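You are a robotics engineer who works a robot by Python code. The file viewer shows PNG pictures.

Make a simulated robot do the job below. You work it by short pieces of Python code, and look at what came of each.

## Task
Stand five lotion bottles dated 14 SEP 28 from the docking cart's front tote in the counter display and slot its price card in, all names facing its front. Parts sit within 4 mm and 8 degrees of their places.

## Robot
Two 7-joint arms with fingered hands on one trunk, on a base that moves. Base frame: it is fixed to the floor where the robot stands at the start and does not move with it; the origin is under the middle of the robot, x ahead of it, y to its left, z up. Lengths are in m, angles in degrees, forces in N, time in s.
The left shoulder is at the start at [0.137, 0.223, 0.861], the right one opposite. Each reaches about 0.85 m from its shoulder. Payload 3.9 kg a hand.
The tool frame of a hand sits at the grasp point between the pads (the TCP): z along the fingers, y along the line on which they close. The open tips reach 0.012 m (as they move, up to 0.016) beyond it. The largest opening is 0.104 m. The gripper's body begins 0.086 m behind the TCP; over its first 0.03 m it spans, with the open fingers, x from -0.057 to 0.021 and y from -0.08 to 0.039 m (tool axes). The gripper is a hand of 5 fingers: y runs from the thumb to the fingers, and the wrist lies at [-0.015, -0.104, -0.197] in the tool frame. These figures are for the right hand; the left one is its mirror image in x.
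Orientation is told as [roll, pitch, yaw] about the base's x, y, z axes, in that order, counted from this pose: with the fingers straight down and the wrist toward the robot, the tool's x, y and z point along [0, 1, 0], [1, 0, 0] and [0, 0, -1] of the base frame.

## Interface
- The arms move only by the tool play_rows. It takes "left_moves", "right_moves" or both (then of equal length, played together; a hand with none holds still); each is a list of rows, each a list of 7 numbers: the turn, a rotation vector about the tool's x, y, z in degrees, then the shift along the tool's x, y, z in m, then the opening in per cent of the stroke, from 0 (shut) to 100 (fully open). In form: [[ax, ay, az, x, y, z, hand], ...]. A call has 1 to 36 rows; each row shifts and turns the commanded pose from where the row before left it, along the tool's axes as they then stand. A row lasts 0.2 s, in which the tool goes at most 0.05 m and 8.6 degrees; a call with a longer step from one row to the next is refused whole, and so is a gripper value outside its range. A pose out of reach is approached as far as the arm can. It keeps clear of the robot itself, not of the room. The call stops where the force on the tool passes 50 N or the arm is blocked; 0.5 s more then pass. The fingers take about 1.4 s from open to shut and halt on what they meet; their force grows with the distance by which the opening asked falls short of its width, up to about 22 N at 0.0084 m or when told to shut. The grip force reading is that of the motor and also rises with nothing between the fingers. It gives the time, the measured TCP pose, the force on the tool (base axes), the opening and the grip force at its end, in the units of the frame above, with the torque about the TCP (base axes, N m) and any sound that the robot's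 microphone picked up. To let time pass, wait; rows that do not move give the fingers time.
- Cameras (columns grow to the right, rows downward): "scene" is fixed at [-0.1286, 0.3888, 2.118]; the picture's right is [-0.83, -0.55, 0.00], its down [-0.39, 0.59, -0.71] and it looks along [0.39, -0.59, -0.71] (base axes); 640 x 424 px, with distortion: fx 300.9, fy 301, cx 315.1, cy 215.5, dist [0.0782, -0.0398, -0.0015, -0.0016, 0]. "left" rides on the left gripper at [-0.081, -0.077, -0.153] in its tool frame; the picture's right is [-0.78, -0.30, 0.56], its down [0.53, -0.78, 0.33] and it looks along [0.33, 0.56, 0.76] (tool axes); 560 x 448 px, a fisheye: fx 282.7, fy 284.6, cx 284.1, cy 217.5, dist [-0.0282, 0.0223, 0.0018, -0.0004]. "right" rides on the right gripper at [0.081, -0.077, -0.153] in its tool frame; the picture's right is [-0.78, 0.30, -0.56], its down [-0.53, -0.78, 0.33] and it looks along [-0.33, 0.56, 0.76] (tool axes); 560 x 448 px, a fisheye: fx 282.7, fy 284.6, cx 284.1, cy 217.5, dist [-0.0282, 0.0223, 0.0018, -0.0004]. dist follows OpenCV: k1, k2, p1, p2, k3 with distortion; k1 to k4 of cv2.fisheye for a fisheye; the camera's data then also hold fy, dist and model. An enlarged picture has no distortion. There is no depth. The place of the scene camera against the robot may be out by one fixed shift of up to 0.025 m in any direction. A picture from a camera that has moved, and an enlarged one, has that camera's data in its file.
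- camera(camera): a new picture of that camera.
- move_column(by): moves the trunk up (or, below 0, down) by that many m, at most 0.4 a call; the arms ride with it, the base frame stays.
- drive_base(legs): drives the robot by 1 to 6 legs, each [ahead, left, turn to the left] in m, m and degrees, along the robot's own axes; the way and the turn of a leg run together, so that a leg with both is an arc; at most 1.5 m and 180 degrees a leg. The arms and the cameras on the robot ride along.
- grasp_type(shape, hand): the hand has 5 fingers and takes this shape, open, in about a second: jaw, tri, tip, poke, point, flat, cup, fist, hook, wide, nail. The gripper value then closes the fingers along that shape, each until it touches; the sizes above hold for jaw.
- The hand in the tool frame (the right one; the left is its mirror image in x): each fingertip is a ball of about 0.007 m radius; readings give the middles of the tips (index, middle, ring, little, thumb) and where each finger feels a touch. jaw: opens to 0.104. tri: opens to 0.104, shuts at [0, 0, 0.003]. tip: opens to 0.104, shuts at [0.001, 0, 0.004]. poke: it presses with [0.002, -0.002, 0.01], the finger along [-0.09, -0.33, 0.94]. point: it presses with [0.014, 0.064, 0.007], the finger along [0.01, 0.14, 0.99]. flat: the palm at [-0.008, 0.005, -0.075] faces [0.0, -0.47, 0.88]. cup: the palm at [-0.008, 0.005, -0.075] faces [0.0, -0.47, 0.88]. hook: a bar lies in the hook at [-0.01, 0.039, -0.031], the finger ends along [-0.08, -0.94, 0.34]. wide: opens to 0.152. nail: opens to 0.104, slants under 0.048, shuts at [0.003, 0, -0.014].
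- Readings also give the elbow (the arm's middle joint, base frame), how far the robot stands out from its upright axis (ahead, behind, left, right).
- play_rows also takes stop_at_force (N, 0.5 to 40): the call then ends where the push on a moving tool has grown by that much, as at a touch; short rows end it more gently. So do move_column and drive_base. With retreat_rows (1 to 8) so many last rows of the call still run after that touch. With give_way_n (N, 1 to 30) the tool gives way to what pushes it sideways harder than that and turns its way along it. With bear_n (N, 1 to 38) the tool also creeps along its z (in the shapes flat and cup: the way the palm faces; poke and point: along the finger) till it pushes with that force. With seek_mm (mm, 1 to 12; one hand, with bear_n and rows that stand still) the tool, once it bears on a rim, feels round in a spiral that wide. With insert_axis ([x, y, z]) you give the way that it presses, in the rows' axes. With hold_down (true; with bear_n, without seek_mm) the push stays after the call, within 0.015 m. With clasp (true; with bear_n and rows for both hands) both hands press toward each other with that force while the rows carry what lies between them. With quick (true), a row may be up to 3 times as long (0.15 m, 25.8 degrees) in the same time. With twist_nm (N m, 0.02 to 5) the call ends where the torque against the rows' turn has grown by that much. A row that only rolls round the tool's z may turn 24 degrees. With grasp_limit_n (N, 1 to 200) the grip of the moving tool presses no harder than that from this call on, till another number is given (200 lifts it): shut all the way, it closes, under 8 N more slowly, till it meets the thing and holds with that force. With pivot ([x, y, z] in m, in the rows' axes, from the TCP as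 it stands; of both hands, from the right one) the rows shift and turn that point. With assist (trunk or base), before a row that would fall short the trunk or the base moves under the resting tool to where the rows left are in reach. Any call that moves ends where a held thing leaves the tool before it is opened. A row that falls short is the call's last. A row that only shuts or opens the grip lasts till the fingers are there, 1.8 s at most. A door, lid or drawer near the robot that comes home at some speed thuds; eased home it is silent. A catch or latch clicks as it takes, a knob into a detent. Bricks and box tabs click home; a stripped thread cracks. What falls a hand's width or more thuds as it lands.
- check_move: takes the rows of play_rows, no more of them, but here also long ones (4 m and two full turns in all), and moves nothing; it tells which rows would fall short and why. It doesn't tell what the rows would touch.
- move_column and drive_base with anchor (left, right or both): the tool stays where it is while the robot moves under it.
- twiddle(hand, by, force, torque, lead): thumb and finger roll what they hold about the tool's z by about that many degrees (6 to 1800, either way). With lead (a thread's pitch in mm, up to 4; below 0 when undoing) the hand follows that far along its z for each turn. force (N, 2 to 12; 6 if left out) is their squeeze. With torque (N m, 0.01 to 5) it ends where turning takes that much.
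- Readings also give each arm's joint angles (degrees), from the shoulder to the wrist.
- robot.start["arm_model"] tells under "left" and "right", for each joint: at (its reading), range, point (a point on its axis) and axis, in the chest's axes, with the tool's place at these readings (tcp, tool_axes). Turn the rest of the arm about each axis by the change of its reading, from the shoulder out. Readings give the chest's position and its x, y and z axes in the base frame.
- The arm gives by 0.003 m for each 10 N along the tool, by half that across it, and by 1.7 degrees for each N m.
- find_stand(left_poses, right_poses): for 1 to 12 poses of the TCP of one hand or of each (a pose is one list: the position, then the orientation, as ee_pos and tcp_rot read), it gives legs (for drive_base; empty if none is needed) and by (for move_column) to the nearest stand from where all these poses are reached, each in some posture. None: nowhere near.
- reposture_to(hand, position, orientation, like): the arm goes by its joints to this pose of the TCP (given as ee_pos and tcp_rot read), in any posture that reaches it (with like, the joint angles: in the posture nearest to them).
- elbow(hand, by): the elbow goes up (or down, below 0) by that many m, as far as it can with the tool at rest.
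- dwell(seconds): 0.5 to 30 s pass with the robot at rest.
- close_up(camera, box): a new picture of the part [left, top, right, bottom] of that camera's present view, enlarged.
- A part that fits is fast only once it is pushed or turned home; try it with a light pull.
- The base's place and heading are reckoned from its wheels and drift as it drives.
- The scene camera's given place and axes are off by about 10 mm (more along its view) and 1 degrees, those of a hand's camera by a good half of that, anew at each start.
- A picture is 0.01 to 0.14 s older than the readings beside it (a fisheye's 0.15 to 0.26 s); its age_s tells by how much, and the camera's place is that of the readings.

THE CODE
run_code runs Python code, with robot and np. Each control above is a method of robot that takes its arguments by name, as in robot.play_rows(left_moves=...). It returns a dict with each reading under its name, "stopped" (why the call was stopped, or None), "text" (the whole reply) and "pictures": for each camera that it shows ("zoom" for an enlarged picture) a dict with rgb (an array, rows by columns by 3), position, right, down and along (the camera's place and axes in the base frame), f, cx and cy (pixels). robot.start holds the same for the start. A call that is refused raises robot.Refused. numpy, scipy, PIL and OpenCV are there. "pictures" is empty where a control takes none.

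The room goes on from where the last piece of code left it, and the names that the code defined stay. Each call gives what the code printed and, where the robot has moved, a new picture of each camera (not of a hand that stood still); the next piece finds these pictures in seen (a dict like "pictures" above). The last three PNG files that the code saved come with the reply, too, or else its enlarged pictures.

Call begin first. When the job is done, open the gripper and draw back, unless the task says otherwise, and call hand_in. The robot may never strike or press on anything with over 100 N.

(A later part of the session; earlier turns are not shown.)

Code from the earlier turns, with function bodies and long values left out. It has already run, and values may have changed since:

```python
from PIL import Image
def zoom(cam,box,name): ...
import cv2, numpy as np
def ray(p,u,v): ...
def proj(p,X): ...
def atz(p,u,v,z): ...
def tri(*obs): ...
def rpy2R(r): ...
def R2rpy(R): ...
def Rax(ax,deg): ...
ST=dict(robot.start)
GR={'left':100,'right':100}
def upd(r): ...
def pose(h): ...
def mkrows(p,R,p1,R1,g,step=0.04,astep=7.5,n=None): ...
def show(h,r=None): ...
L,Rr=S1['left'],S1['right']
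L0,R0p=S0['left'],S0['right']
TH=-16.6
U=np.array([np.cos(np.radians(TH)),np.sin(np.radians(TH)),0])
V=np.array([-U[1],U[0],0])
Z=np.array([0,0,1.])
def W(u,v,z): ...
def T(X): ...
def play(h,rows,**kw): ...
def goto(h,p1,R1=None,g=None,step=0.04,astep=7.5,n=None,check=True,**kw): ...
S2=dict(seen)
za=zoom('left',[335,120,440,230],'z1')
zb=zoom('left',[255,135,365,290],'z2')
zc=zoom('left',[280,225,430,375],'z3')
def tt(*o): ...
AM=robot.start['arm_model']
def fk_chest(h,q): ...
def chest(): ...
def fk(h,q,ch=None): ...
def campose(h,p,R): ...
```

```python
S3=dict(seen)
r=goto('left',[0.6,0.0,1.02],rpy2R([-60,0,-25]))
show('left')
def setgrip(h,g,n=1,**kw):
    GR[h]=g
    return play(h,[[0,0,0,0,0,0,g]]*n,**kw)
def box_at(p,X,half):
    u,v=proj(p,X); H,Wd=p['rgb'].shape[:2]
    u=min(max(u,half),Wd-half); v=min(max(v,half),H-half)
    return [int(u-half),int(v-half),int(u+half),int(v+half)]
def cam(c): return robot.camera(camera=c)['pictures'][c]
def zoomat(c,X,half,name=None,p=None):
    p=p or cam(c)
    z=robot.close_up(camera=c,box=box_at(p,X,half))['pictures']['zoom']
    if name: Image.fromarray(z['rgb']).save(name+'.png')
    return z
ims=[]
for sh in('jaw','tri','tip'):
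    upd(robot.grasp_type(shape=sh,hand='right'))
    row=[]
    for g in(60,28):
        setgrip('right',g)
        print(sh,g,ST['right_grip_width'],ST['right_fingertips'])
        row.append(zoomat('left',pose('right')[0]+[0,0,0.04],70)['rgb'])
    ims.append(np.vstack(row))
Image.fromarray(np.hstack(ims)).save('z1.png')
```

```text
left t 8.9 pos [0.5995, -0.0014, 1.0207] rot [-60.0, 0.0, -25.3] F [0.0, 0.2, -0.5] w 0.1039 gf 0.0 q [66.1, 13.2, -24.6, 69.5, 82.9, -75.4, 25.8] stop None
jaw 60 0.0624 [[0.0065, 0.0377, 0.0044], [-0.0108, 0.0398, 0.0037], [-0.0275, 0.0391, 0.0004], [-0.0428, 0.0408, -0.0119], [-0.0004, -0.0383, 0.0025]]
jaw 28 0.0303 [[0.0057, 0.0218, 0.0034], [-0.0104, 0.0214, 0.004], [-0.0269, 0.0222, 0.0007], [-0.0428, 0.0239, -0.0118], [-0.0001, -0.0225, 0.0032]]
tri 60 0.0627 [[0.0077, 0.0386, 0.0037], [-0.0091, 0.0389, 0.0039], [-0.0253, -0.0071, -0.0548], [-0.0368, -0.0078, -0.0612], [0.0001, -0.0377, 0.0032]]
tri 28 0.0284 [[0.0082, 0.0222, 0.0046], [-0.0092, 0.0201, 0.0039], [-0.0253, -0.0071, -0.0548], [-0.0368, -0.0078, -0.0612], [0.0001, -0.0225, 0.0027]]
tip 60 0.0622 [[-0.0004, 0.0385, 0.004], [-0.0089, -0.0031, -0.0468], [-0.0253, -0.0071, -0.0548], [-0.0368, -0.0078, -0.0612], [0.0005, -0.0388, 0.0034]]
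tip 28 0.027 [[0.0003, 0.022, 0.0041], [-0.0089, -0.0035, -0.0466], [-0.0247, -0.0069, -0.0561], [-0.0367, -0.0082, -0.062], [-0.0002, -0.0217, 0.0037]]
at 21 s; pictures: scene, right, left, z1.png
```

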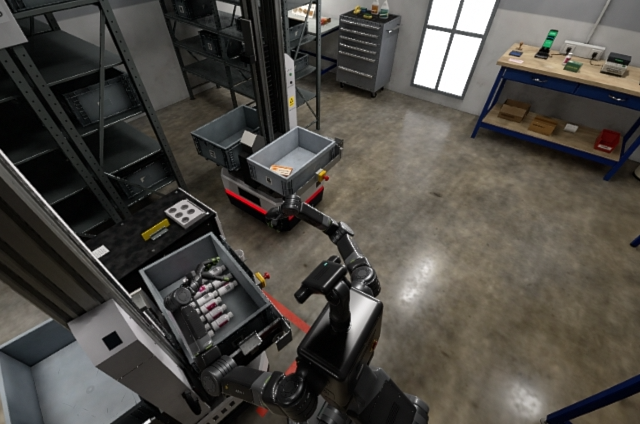

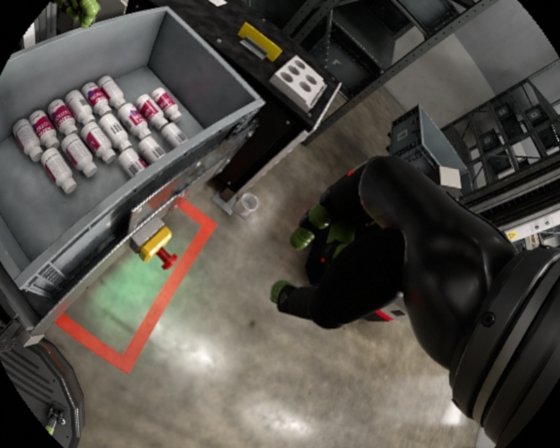

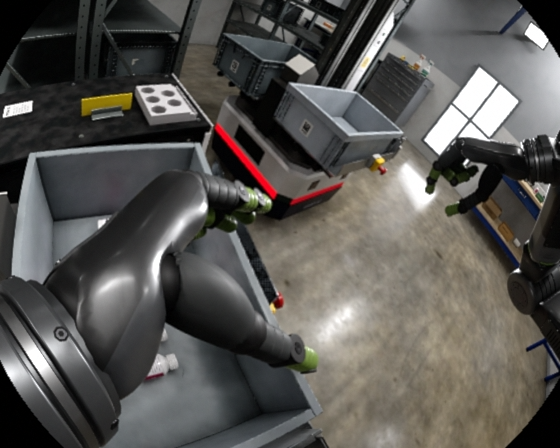

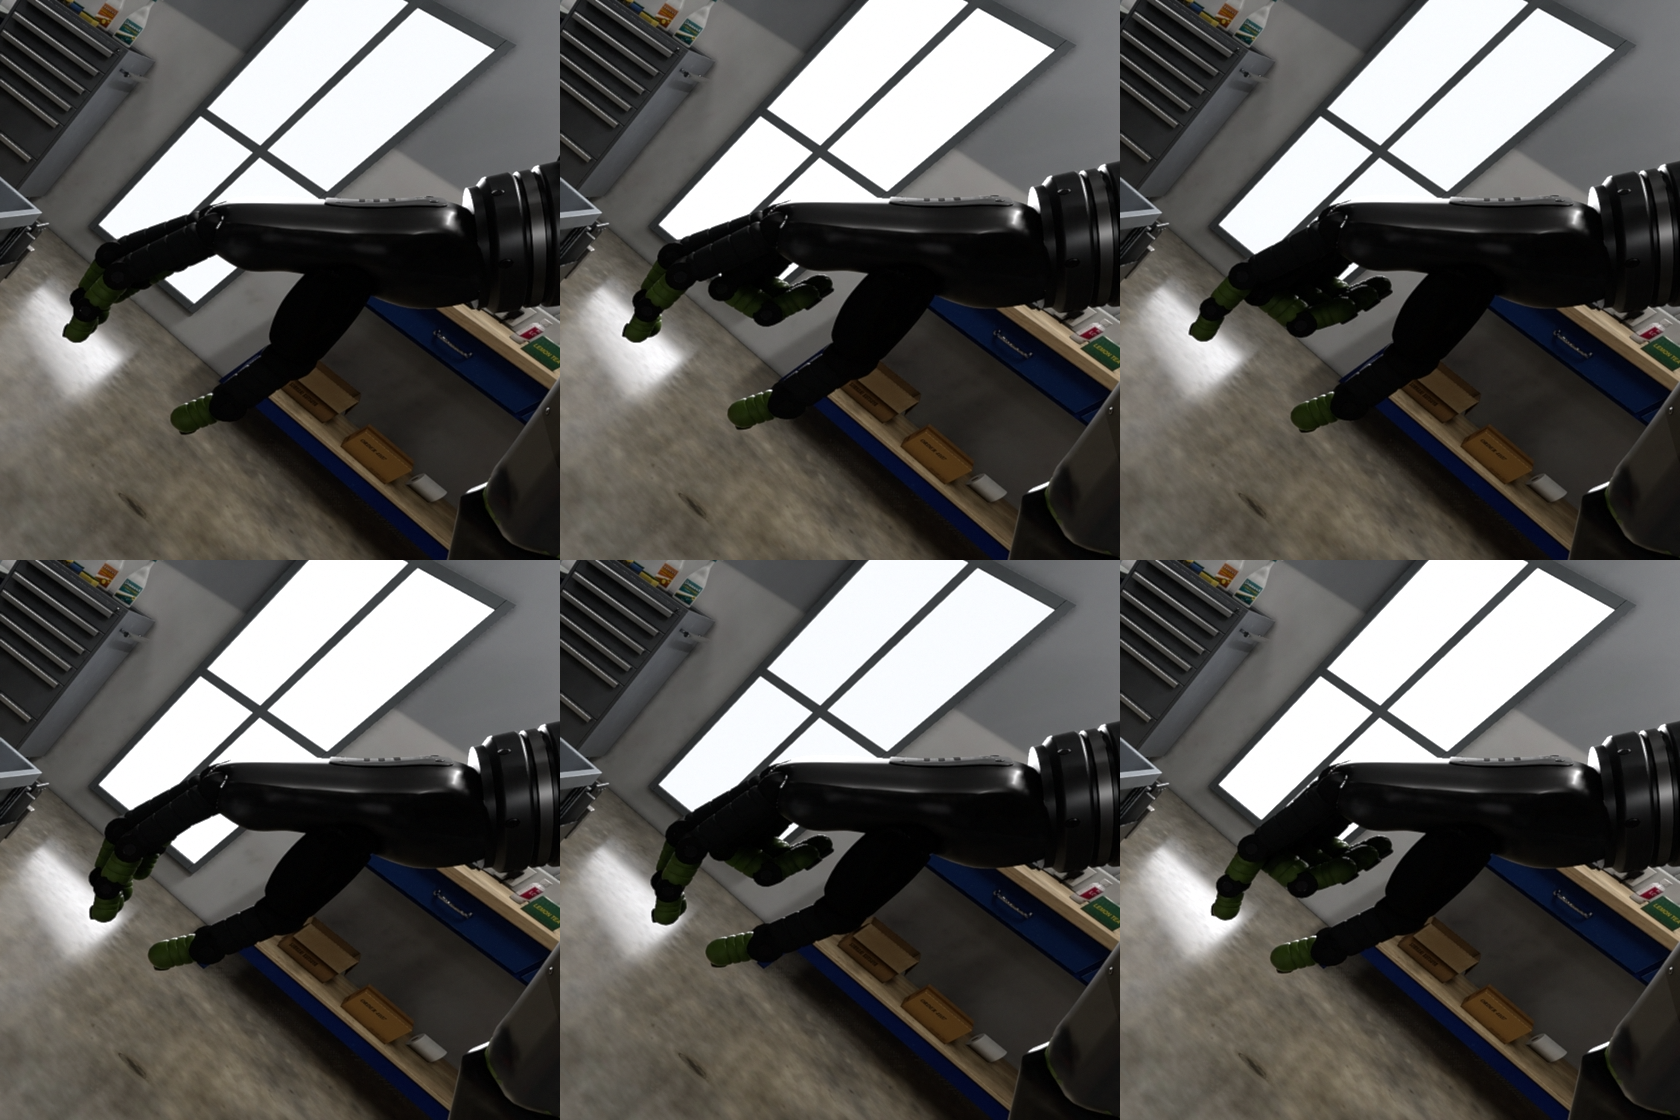

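```python
upd(robot.grasp_type(shape='jaw',hand='right')); GR['right']=100
r=goto('left',[0.46,0.24,1.05],rpy2R([0,0,0]))
r=goto('right',[0.46,-0.26,1.05],rpy2R([0,0,0]))
def basepose(): 
    x,y,h=ST['robot x, y, heading']; return np.array([x,y,0]),h
def leg_to(u,v,frm=None):
    b,h=frm or basepose(); d=Rax(Z,-h)@(W(u,v,0)-b); return [float(d[0]),float(d[1]),0]
r=upd(robot.drive_base(legs=[leg_to(-0.03,-0.35)])); print(r['stopped'],T(basepose()[0]),basepose()[1])
r=upd(robot.drive_base(legs=[leg_to(0.15,-0.7)])); print(r['stopped'],T(basepose()[0]),basepose()[1])
r=upd(robot.drive_base(legs=[[0,0,TH+90-basepose()[1]]])); print(r['text'])
z1=zoom('scene',[250,170,480,400],'z1')
```

```text
None [-0.0257 -0.3471  0.    ] 0.1
None [ 0.15   -0.7093  0.    ] -0.1
t: 35.2
left_ee_pos: [-0.1661, -0.2133, 1.0487]
left_tcp_rot: [-0.2, 0.1, 74.3]
left_contact_force: [0.5, -0.7, 0.2]
left_ft_torque: [0.0, 0.0, 0.0]
left_grip_width: 0.1039
left_gripper_force: 0.0
left_shape: jaw
left_fingertips: [[-0.0059, 0.0584, 0.0029], [0.011, 0.0586, 0.0034], [0.0281, 0.0598, -0.0001], [0.0427, 0.0573, -0.0195], [0.0004, -0.0594, 0.0019]]
left_joint angles: [83.3, 54.1, -44.6, 120.9, 67.8, -104.7, 52.9]
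left_elbow: [-0.453, -0.3591, 1.0746]
right_ee_pos: [0.3178, -0.3488, 1.0514]
right_tcp_rot: [0.2, 0.1, 74.2]
right_contact_force: [-0.2, -0.4, -0.3]
right_ft_torque: [0.01, -0.01, 0.0]
right_grip_width: 0.097
right_gripper_force: 0.0
right_shape: jaw
right_fingertips: [[0.0068, 0.0564, 0.0028], [-0.0108, 0.0586, 0.0032], [-0.0285, 0.0594, -0.0003], [-0.043, 0.0568, -0.0188], [-0.0003, -0.0593, 0.0016]]
right_joint angles: [80.2, 55.6, -40.2, 120.0, 67.6, -104.9, 49.1]
right_elbow: [0.4742, -0.6304, 1.0664]
trunk travel left (down, up): [-0.224, 0.167]
robot x, y, heading: [-0.0607, -0.717, 73.9]
stands out: [0.537, 0.405, 0.558, 0.566]
chest position: [-0.0594, -0.7202, 1.1087]
chest axes: [[0.2702, 0.9574, -0.102], [-0.9624, 0.2716, 0.0001], [0.0278, 0.0981, 0.9948]]
at 35 s; pictures: scene, right, left, z1.png
```

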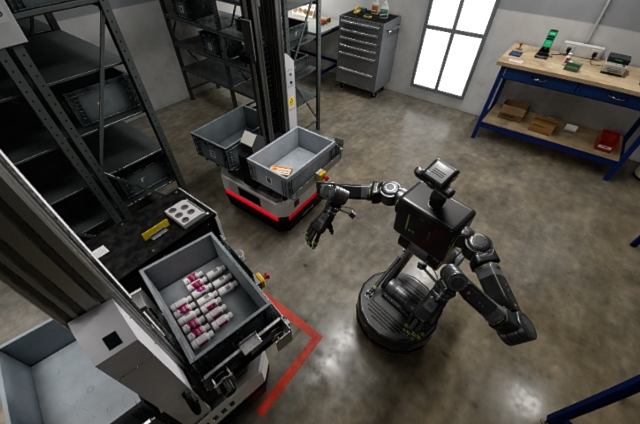

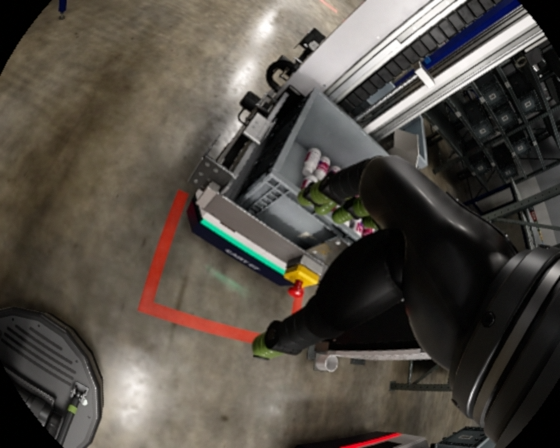

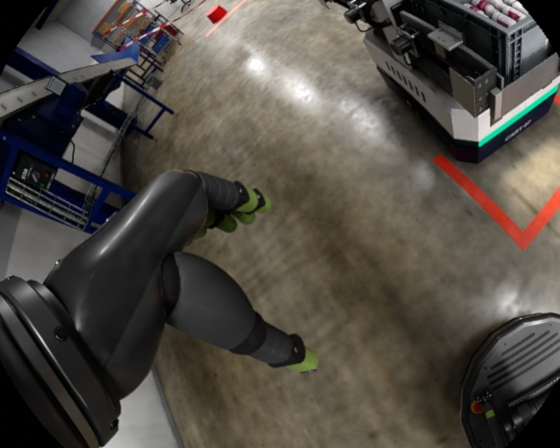

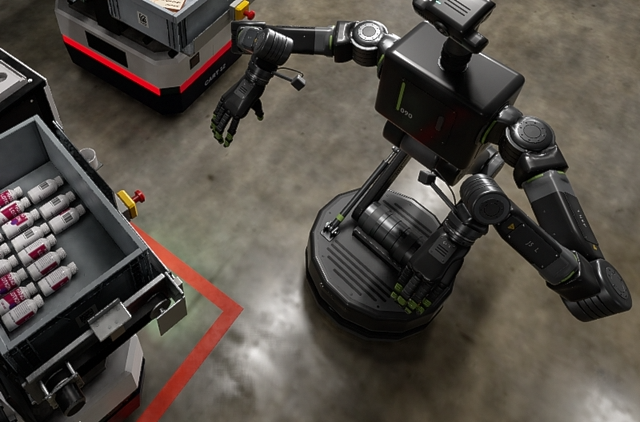

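```python
S4=dict(seen)
print('amr body corner',tt((S4['right'],190,228),(S4['left'],477,163)), T(atz(S4['right'],285,285,0.03)))
print('estop',tt((R0p,199,236),(Rr,171,262),(S4['right'],296,293)))
print('tape corner',tt((S4['right'],139,309),(S4['left'],524,250)))
r=upd(robot.drive_base(legs=[leg_to(0.58,-0.62)])); print(r['stopped'],T(basepose()[0]),basepose()[1])
r=upd(robot.drive_base(legs=[leg_to(0.60,-0.40)])); print(r['text'],T(basepose()[0]))
```

```text
amr body corner (array([0.414 , 0.167 , 0.0737]), array([0.0055, 0.0055])) [0.9634 0.2012 0.03  ]
estop (array([ 0.676 , -0.0738,  0.6331]), array([0.0022, 0.0052, 0.0042]))
tape corner (array([ 0.3935, -0.2362, -0.0241]), array([0.0083, 0.0083]))
None [ 0.5843 -0.6154  0.    ] 74.7
t: 42.6
left_ee_pos: [0.3428, -0.0514, 1.0485]
left_tcp_rot: [-0.2, 0.2, 74.9]
left_contact_force: [0.1, -0.7, 0.1]
left_ft_torque: [-0.02, 0.0, 0.04]
left_grip_width: 0.1039
left_gripper_force: 0.0
left_shape: jaw
left_fingertips: [[-0.0059, 0.0584, 0.0029], [0.011, 0.0586, 0.0034], [0.0281, 0.0598, -0.0001], [0.0427, 0.0573, -0.0195], [0.0004, -0.0594, 0.0019]]
left_joint angles: [83.3, 54.0, -44.6, 120.8, 67.7, -104.7, 52.8]
left_elbow: [0.0538, -0.2012, 1.0736]
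right_ee_pos: [0.8263, -0.1836, 1.0501]
right_tcp_rot: [0.2, 0.2, 74.8]
right_contact_force: [-0.3, -0.8, -0.3]
right_ft_torque: [-0.02, 0.04, -0.03]
right_grip_width: 0.097
right_gripper_force: 0.1
right_shape: jaw
right_fingertips: [[0.0068, 0.0564, 0.0028], [-0.0108, 0.0586, 0.0032], [-0.0285, 0.0594, -0.0003], [-0.043, 0.0568, -0.0188], [-0.0003, -0.0593, 0.0016]]
right_joint angles: [80.1, 55.6, -40.3, 119.9, 67.6, -104.9, 49.1]
right_elbow: [0.9812, -0.4644, 1.0663]
trunk travel left (down, up): [-0.224, 0.167]
robot x, y, heading: [0.4578, -0.5586, 74.7]
stands out: [0.538, 0.404, 0.558, 0.566]
chest position: [0.4553, -0.5576, 1.1082]
chest axes: [[0.2605, 0.96, -0.1028], [-0.9651, 0.2619, 0.0001], [0.027, 0.0992, 0.9947]] [ 0.5983 -0.4045  0.    ]
at 43 s; pictures: scene, right, left
```

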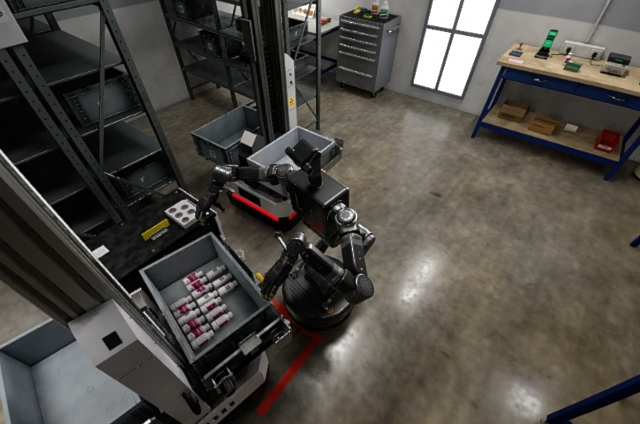

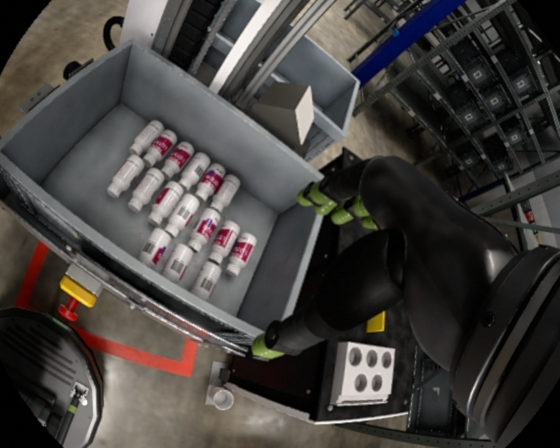

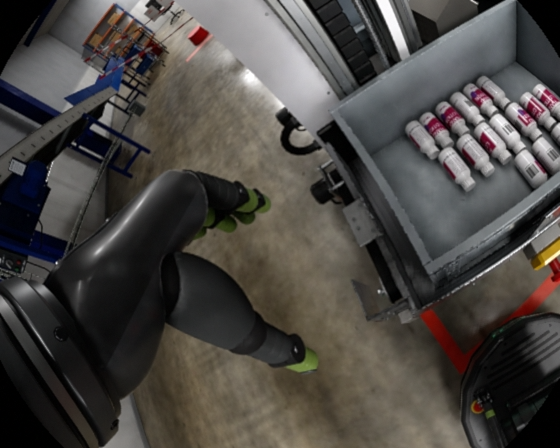

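```python
S5=dict(seen)
def Rpick(al,be,h='right'):
    # right: fingers to -U, index side to cap (-V)
    y=-U if h=='right' else U
    z=-Z; R=np.array([np.cross(y,z),y,z]).T
    s=1 if h=='right' else -1
    R=Rax(V,-be*s)@R
    R=R@Rax([0,1,0],-al*s)
    return R
R=Rpick(30,20); print([T(c) for c in R.T])
R=Rpick(30,20,'left'); print([T(c) for c in R.T])
def P6(p,R): return [*map(float,p),*map(float,R2rpy(R))]
poses=[P6(W(0.585,0.385,0.58),Rpick(30,20)),P6(W(0.85,0.385,0.58),Rpick(30,0)),P6(W(0.61,0.26,0.58),Rpick(25,20)),P6(W(0.91,0.15,0.58),Rpick(-10,0)),P6(W(1.28,0.08,0.80),rpy2R([0,0,TH+60]))]
for p in poses: print(robot.find_stand(right_poses=[p])['text'])
print(robot.find_stand(right_poses=poses)['text'])
pr=S5['right']
for n,uv in dict(rimFL=(131,40),rimFR=(325,177),rimNR=(275,340),rimNL=(0,147)).items(): print(n,T(atz(pr,*uv,0.778)))
for n,uv in dict(FL=(121,104),FR=(279,213),NL=(42,184)).items(): print(n,T(atz(pr,*uv,0.556)))
print('estop',T(atz(pr,66,316,0.62)))
```

```text
[array([ 0.171 , -0.866 , -0.4698]), array([-0.9397, -0.    , -0.342 ]), array([ 0.2962,  0.5   , -0.8138])]
[array([0.171 , 0.866 , 0.4698]), array([ 0.9397,  0.    , -0.342 ]), array([-0.2962,  0.5   , -0.8138])]
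legs: [[0.075, 0.075, 0.0]]
by: -0.2
legs: [[0.075, -0.075, 0.0]]
by: -0.2
legs: []
by: -0.2
legs: []
by: -0.2
legs: [[0.0, -0.075, 0.0]]
by: 0.0
legs: [[0.15, 0.0, 0.0]]
by: -0.2
rimFL [0.4321 0.4445 0.778 ]
rimFR [1.0004 0.4616 0.778 ]
rimNR [1.0136 0.0711 0.778 ]
rimNL [0.442  0.0776 0.778 ]
FL [0.4442 0.4444 0.556 ]
FR [1.0136 0.4589 0.556 ]
NL [0.4433 0.1294 0.556 ]
estop [ 0.6775 -0.0682  0.62  ]
at 45 s; pictures: scene
```

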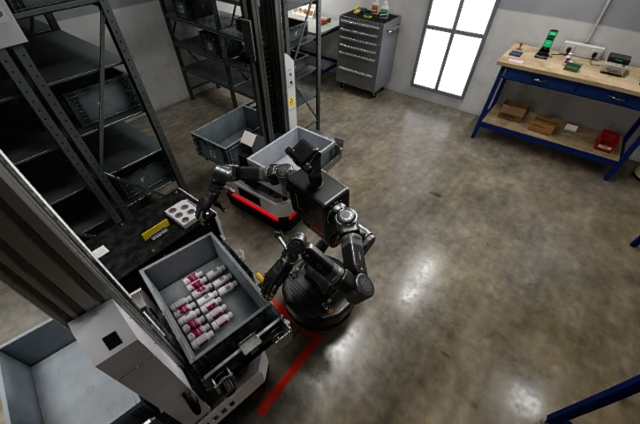

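```python
r=goto('right',pose('right')[0]+V*0.1-Z*0.07)
r=goto('left',pose('left')[0]+V*0.1-Z*0.07)
r=upd(robot.move_column(by=-0.2,anchor='both')); print(r['text'])
z1=zoom('scene',[220,170,400,340],'z1')
```

```text
t: 53.5
left_ee_pos: [0.37, 0.0436, 0.9794]
left_tcp_rot: [-0.2, 0.0, 75.0]
left_contact_force: [0.6, 0.3, -0.3]
left_ft_torque: [0.0, 0.02, 0.0]
left_grip_width: 0.1039
left_gripper_force: 0.1
left_shape: jaw
left_fingertips: [[-0.0059, 0.0584, 0.0029], [0.011, 0.0586, 0.0034], [0.0281, 0.0598, -0.0001], [0.0427, 0.0573, -0.0195], [0.0004, -0.0594, 0.0019]]
left_joint angles: [136.7, 44.1, -52.6, 96.9, 79.4, -115.6, 46.4]
left_elbow: [0.1293, -0.0942, 0.9547]
right_ee_pos: [0.8575, -0.0871, 0.9799]
right_tcp_rot: [0.2, 0.0, 74.8]
right_contact_force: [0.1, 0.6, 0.2]
right_ft_torque: [0.01, 0.0, 0.01]
right_grip_width: 0.0971
right_gripper_force: 0.1
right_shape: jaw
right_fingertips: [[0.0068, 0.0564, 0.0028], [-0.0108, 0.0586, 0.0032], [-0.0285, 0.0594, -0.0003], [-0.043, 0.0568, -0.0188], [-0.0003, -0.0593, 0.0016]]
right_joint angles: [135.9, 46.7, -51.3, 95.9, 79.0, -115.6, 42.5]
right_elbow: [0.9797, -0.3299, 0.9479]
trunk travel left (down, up): [-0.024, 0.367]
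robot x, y, heading: [0.4578, -0.5586, 74.7]
stands out: [0.638, 0.462, 0.52, 0.531]
chest position: [0.482, -0.4581, 0.8773]
chest axes: [[0.2326, 0.8574, -0.4591], [-0.9651, 0.2619, 0.0001], [0.1203, 0.4431, 0.8884]]
at 53 s; pictures: scene, right, left, z1.png
```

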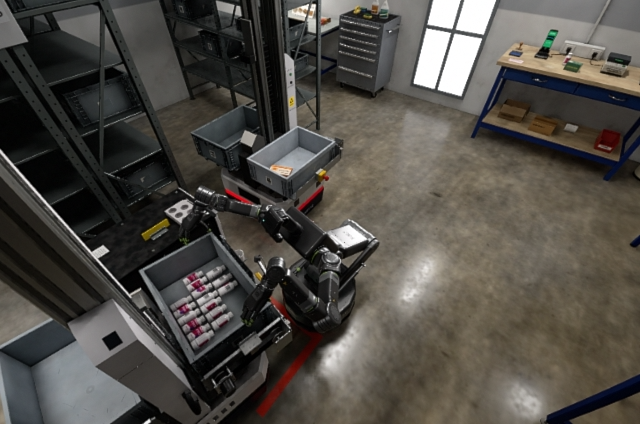

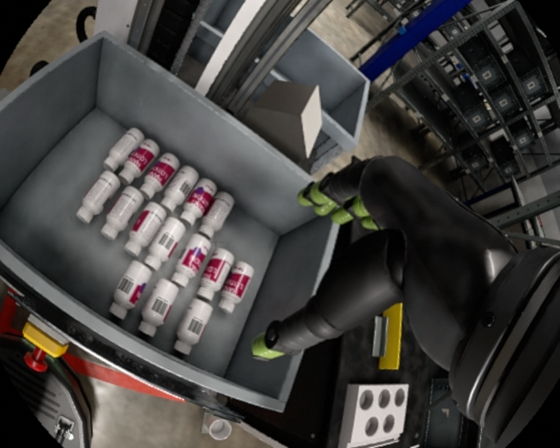

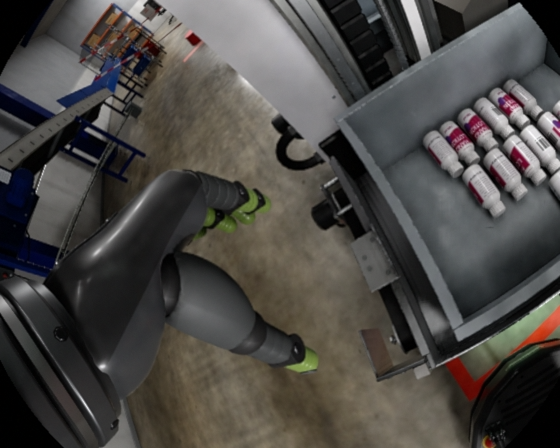

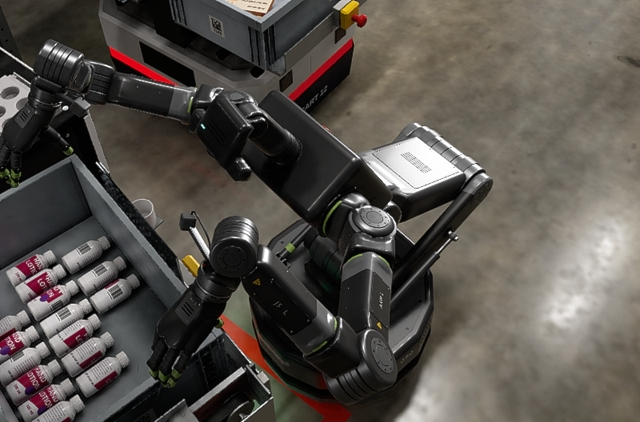

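```python
S6=dict(seen)
HD=basepose()[1]
r=goto('left',W(0.42,0.0,0.92),rpy2R([-45,0,HD-70]))
show('left')
```

```text
left t 58.1 pos [0.4021, -0.1178, 0.9212] rot [-45.3, -0.2, 4.5] F [-0.7, 0.5, -1.0] w 0.1039 gf 0.1 q [111.2, 52.3, -44.2, 101.0, 143.4, -95.7, 15.6] stop None
at 58 s; pictures: scene, left
```

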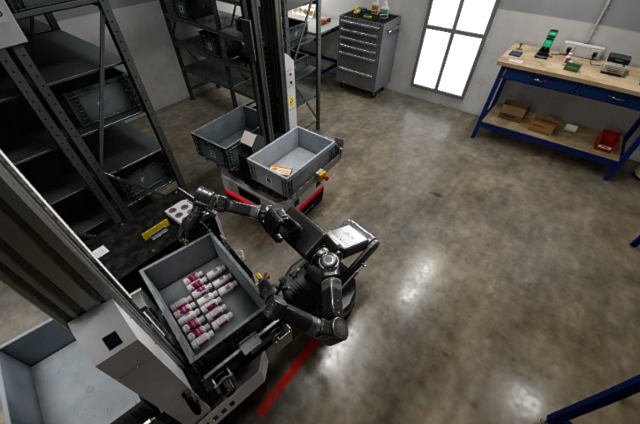

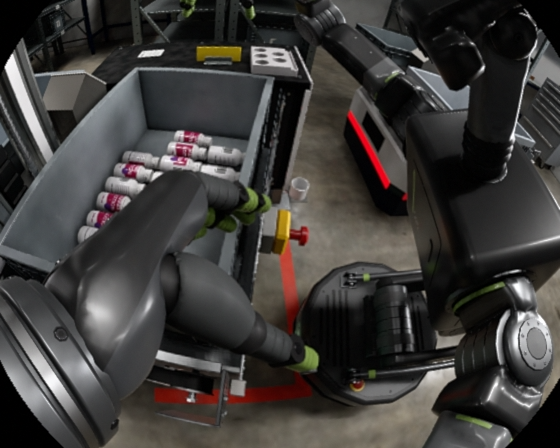

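```python
S7=dict(seen)
r=goto('left',W(0.36,0.0,0.95),rpy2R([-45,0,HD-40]))
r=upd(robot.drive_base(legs=[leg_to(0.60,-0.30)])); print(r['stopped'],T(basepose()[0]),basepose()[1])
for p in poses: print(robot.find_stand(right_poses=[p])['text'].replace('\n',' '))
show('left');show('right')
```

```text
None [ 0.598  -0.3015  0.    ] 74.8
legs: [] by: 0.0
legs: [] by: 0.0
legs: [] by: 0.0
legs: [] by: 0.0
legs: [] by: 0.0
left t 63.5 pos [0.3769, -0.005, 0.9505] rot [-45.0, 0.1, 34.5] F [0.6, -0.3, -0.2] w 0.1039 gf 0.1 q [112.3, 72.1, -38.7, 107.5, 139.3, -87.8, 30.1] stop None
right t 63.5 pos [0.8882, 0.014, 0.9788] rot [0.2, 0.0, 74.8] F [0.4, 0.7, -0.1] w 0.0971 gf 0.1 q [135.4, 46.4, -50.7, 95.8, 78.6, -115.8, 42.4] stop None
at 64 s; pictures: scene, right, left
```

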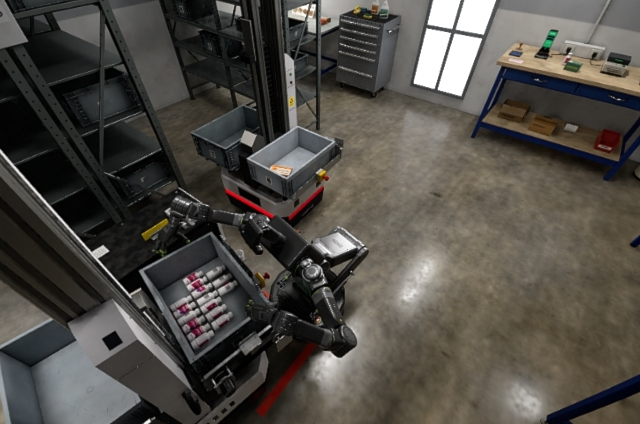

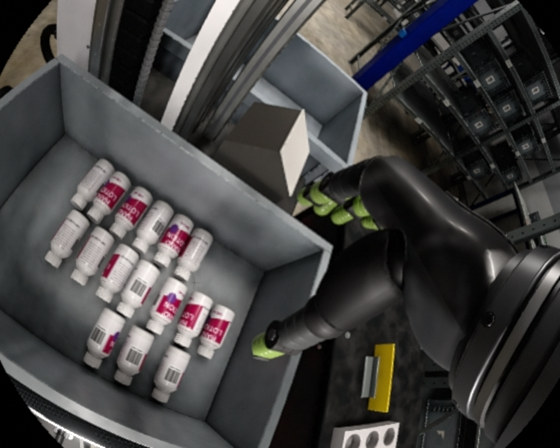

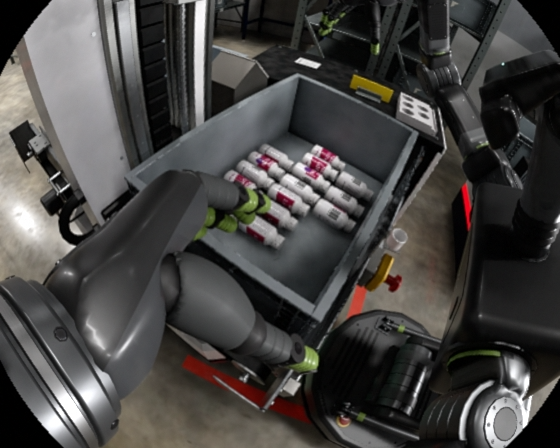

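```python
import pickle
CAL={'right':[],'left':[]}
def snap(h):
    r=robot.camera(camera=h); p=dict(r['pictures'][h]); p['tcp']=pose(h); return p
def Ry(yaw,pitch=0,roll=0): return rpy2R([roll,pitch,TH+yaw])
CAL['right'].append(snap('right')); CAL['left'].append(snap('left'))
def mont(ps,name,ncol=3):
    ims=[p['rgb'] if isinstance(p,dict) else p for p in ps]
    h=max(i.shape[0] for i in ims); w=max(i.shape[1] for i in ims)
    nr=(len(ims)+ncol-1)//ncol
    M=np.zeros((h*nr,w*min(ncol,len(ims)),3),np.uint8)
    for k,i in enumerate(ims): M[k//ncol*h:k//ncol*h+i.shape[0],k%ncol*w:k%ncol*w+i.shape[1]]=i
    Image.fromarray(M).save(name+'.png')
for (u,v,z,yaw,pit,rol) in [(0.85,0.22,0.88,130,0,0),(0.72,0.28,0.86,175,0,15),(0.80,0.22,0.84,160,15,0),(0.93,0.30,0.85,175,0,10)]:
    goto('right',W(u,v,z),Ry(yaw,pit,rol)); show('right'); print('elbow',T(ST['right_elbow']))
    CAL['right'].append(snap('right'))
mont(CAL['right'][1:],'z1',2)
zz=zoomat('right',W(0.93,0.28,0.58),50,'z2')
```

```text
right t 67.3 pos [0.8777, -0.0316, 0.8824] rot [-0.2, -0.3, 113.5] F [-0.3, 0.2, 0.3] w 0.0971 gf 0.1 q [121.6, 65.6, -49.8, 110.7, 101.9, -93.1, 11.1] stop None
elbow [ 1.1034 -0.0046  0.8833]
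right t 69.9 pos [0.7722, 0.0627, 0.8576] rot [15.2, -0.1, 158.4] F [0.0, 0.3, 0.0] w 0.0971 gf 0.2 q [118.1, 33.3, -53.8, 74.7, 115.6, -102.6, -24.8] stop None
elbow [0.9743 0.1295 0.8767]
right t 71.9 pos [0.827, -0.0186, 0.8395] rot [0.0, 15.4, 143.2] F [-0.3, 0.3, -0.1] w 0.0971 gf 0.1 q [121.5, 50.2, -56.7, 103.6, 106.6, -103.1, -8.7] stop None
elbow [1.0521 0.0715 0.8871]
right t 73.2 pos [0.9786, 0.023, 0.8489] rot [10.4, -0.5, 158.5] F [-0.1, -0.2, 0.4] w 0.0971 gf 0.1 q [125.1, 49.5, -63.6, 56.5, 118.5, -114.1, -55.8] stop None
elbow [1.0483 0.0738 0.896 ]
at 74 s; pictures: scene, right, z1.png, z2.png
```

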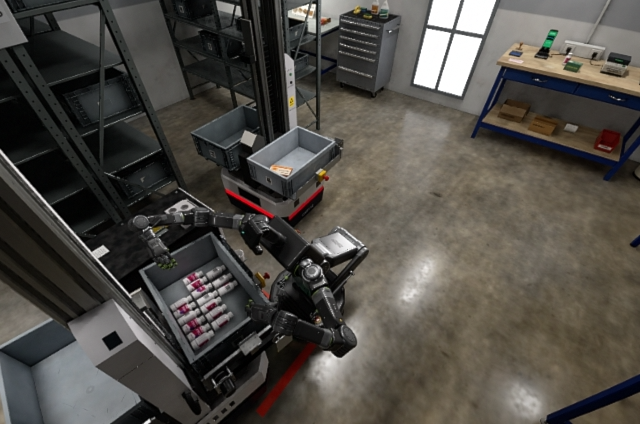

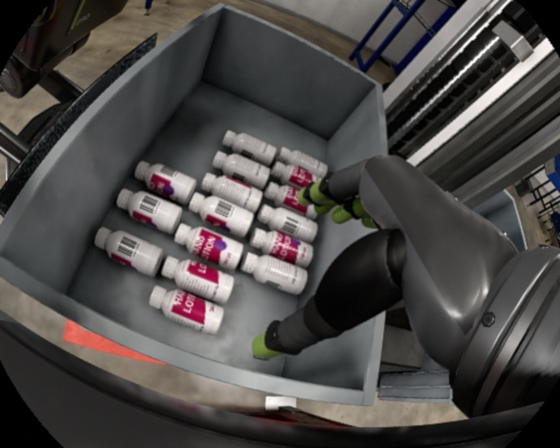

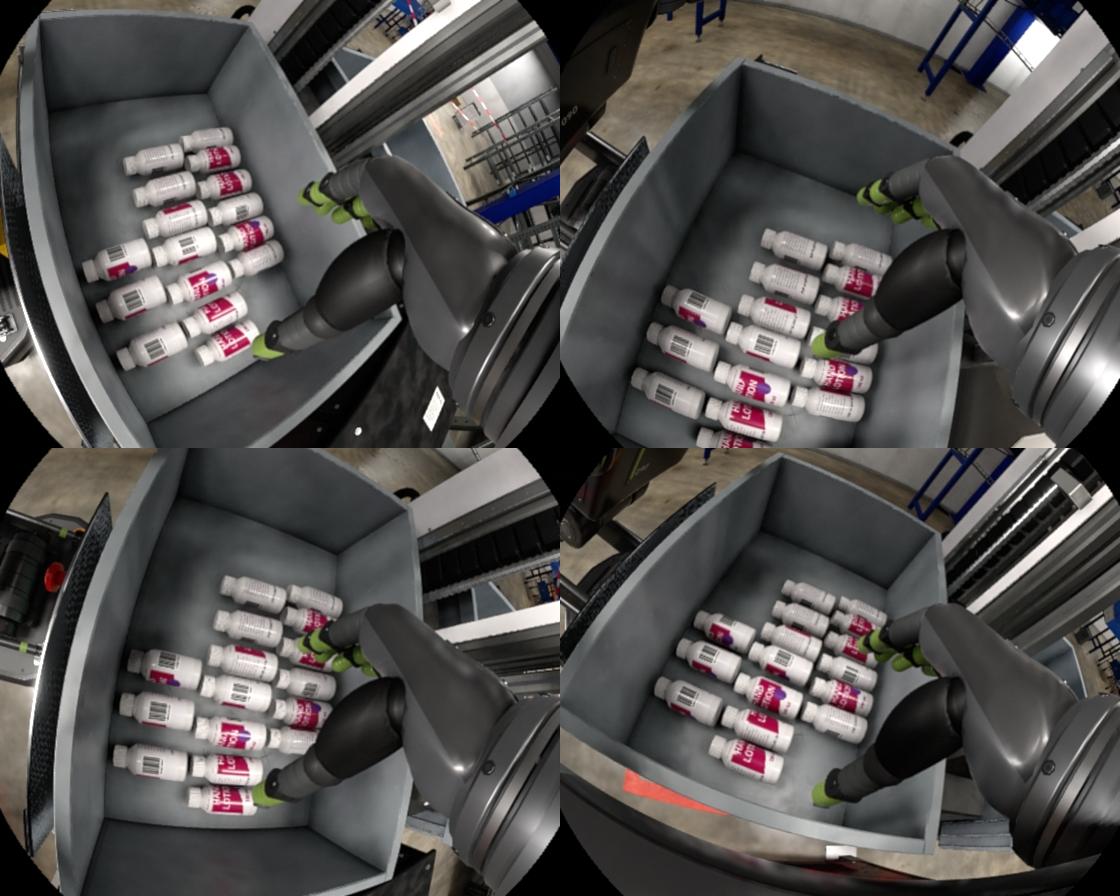

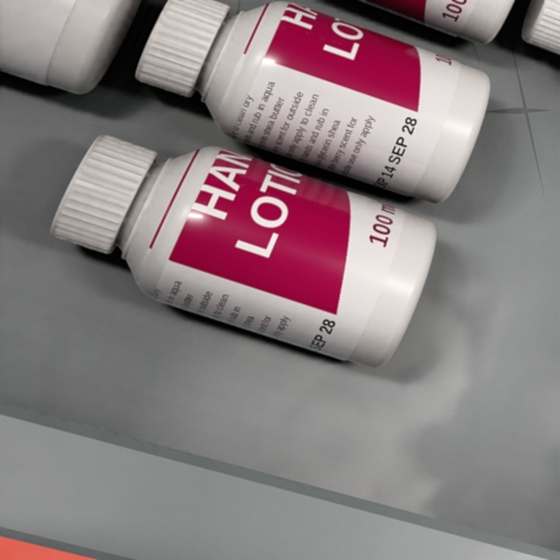

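```python
zz=zoomat('right',W(0.85,0.39,0.58),45,'z3')
n0=len(CAL['right'])
for (u,v,z,yaw,pit,rol) in [(1.05,0.22,0.92,130,0,0),(1.28,0.16,0.90,90,0,0),(1.25,0.06,0.88,50,-15,0),(1.30,0.02,0.87,80,-30,0),(1.33,0.12,0.88,125,-10,0)]:
    try: goto('right',W(u,v,z),Ry(yaw,pit,rol))
    except RuntimeError: continue
    show('right'); print('elbow',T(ST['right_elbow']))
    CAL['right'].append(snap('right'))
    CAL['right'][-1]['zoom']=zoomat('right',W(1.28,0.08,0.72),70)
mont(CAL['right'][n0:],'z1',3)
mont([c['zoom'] for c in CAL['right'][n0:]],'z2',3)
```

```text
right t 78.0 pos [1.0696, -0.0926, 0.9205] rot [-0.5, 0.0, 113.2] F [0.6, -0.3, 0.2] w 0.0971 gf 0.1 q [136.8, 76.5, -61.3, 81.2, 106.9, -104.3, -23.2] stop None
elbow [ 1.1288 -0.0608  0.8978]
right t 80.5 pos [1.2733, -0.2092, 0.9003] rot [0.4, -0.2, 73.8] F [0.4, 0.0, 0.7] w 0.0971 gf 0.1 q [138.7, 82.9, -55.6, 56.0, 77.1, -104.2, -28.2] stop None
elbow [ 1.1369 -0.102   0.8916]
right t 82.2 pos [1.21, -0.2991, 0.8801] rot [-0.2, -15.4, 33.2] F [0.3, -0.7, -0.8] w 0.0971 gf 0.1 q [137.0, 115.9, -60.6, 108.8, 70.5, -90.3, 23.4] stop None
elbow [ 1.1222 -0.2715  0.8225]
right t 83.8 pos [1.2539, -0.3522, 0.8716] rot [0.0, -29.8, 63.5] F [0.2, -0.5, -0.5] w 0.0971 gf 0.1 q [149.6, 122.9, -67.3, 86.9, 99.2, -78.8, -27.5] stop None
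elbow [ 1.1028 -0.2907  0.7784]
CHECK: right hand would fall short: row 7 (row 7: joint 1, 6 at its end (1 is at the shoulder); short by 0.016 m and 7.0 degrees; no clear posture reaches the last pose from here; it does with the base 0.0 m ahead and -0.1 to the left; it does with the tool turned by [9.0, -28.0, -5.0] degrees about the base axes; with assist the robot looks for a place from which the rows are in reach)
right fingertips at the last pose, as now bent (base frame): [[1.286, -0.214, 0.885], [1.301, -0.207, 0.886], [1.317, -0.202, 0.889], [1.333, -0.202, 0.907], [1.328, -0.322, 0.867]]
at 84 s; pictures: scene, right, z3.png, z1.png, z2.png
```

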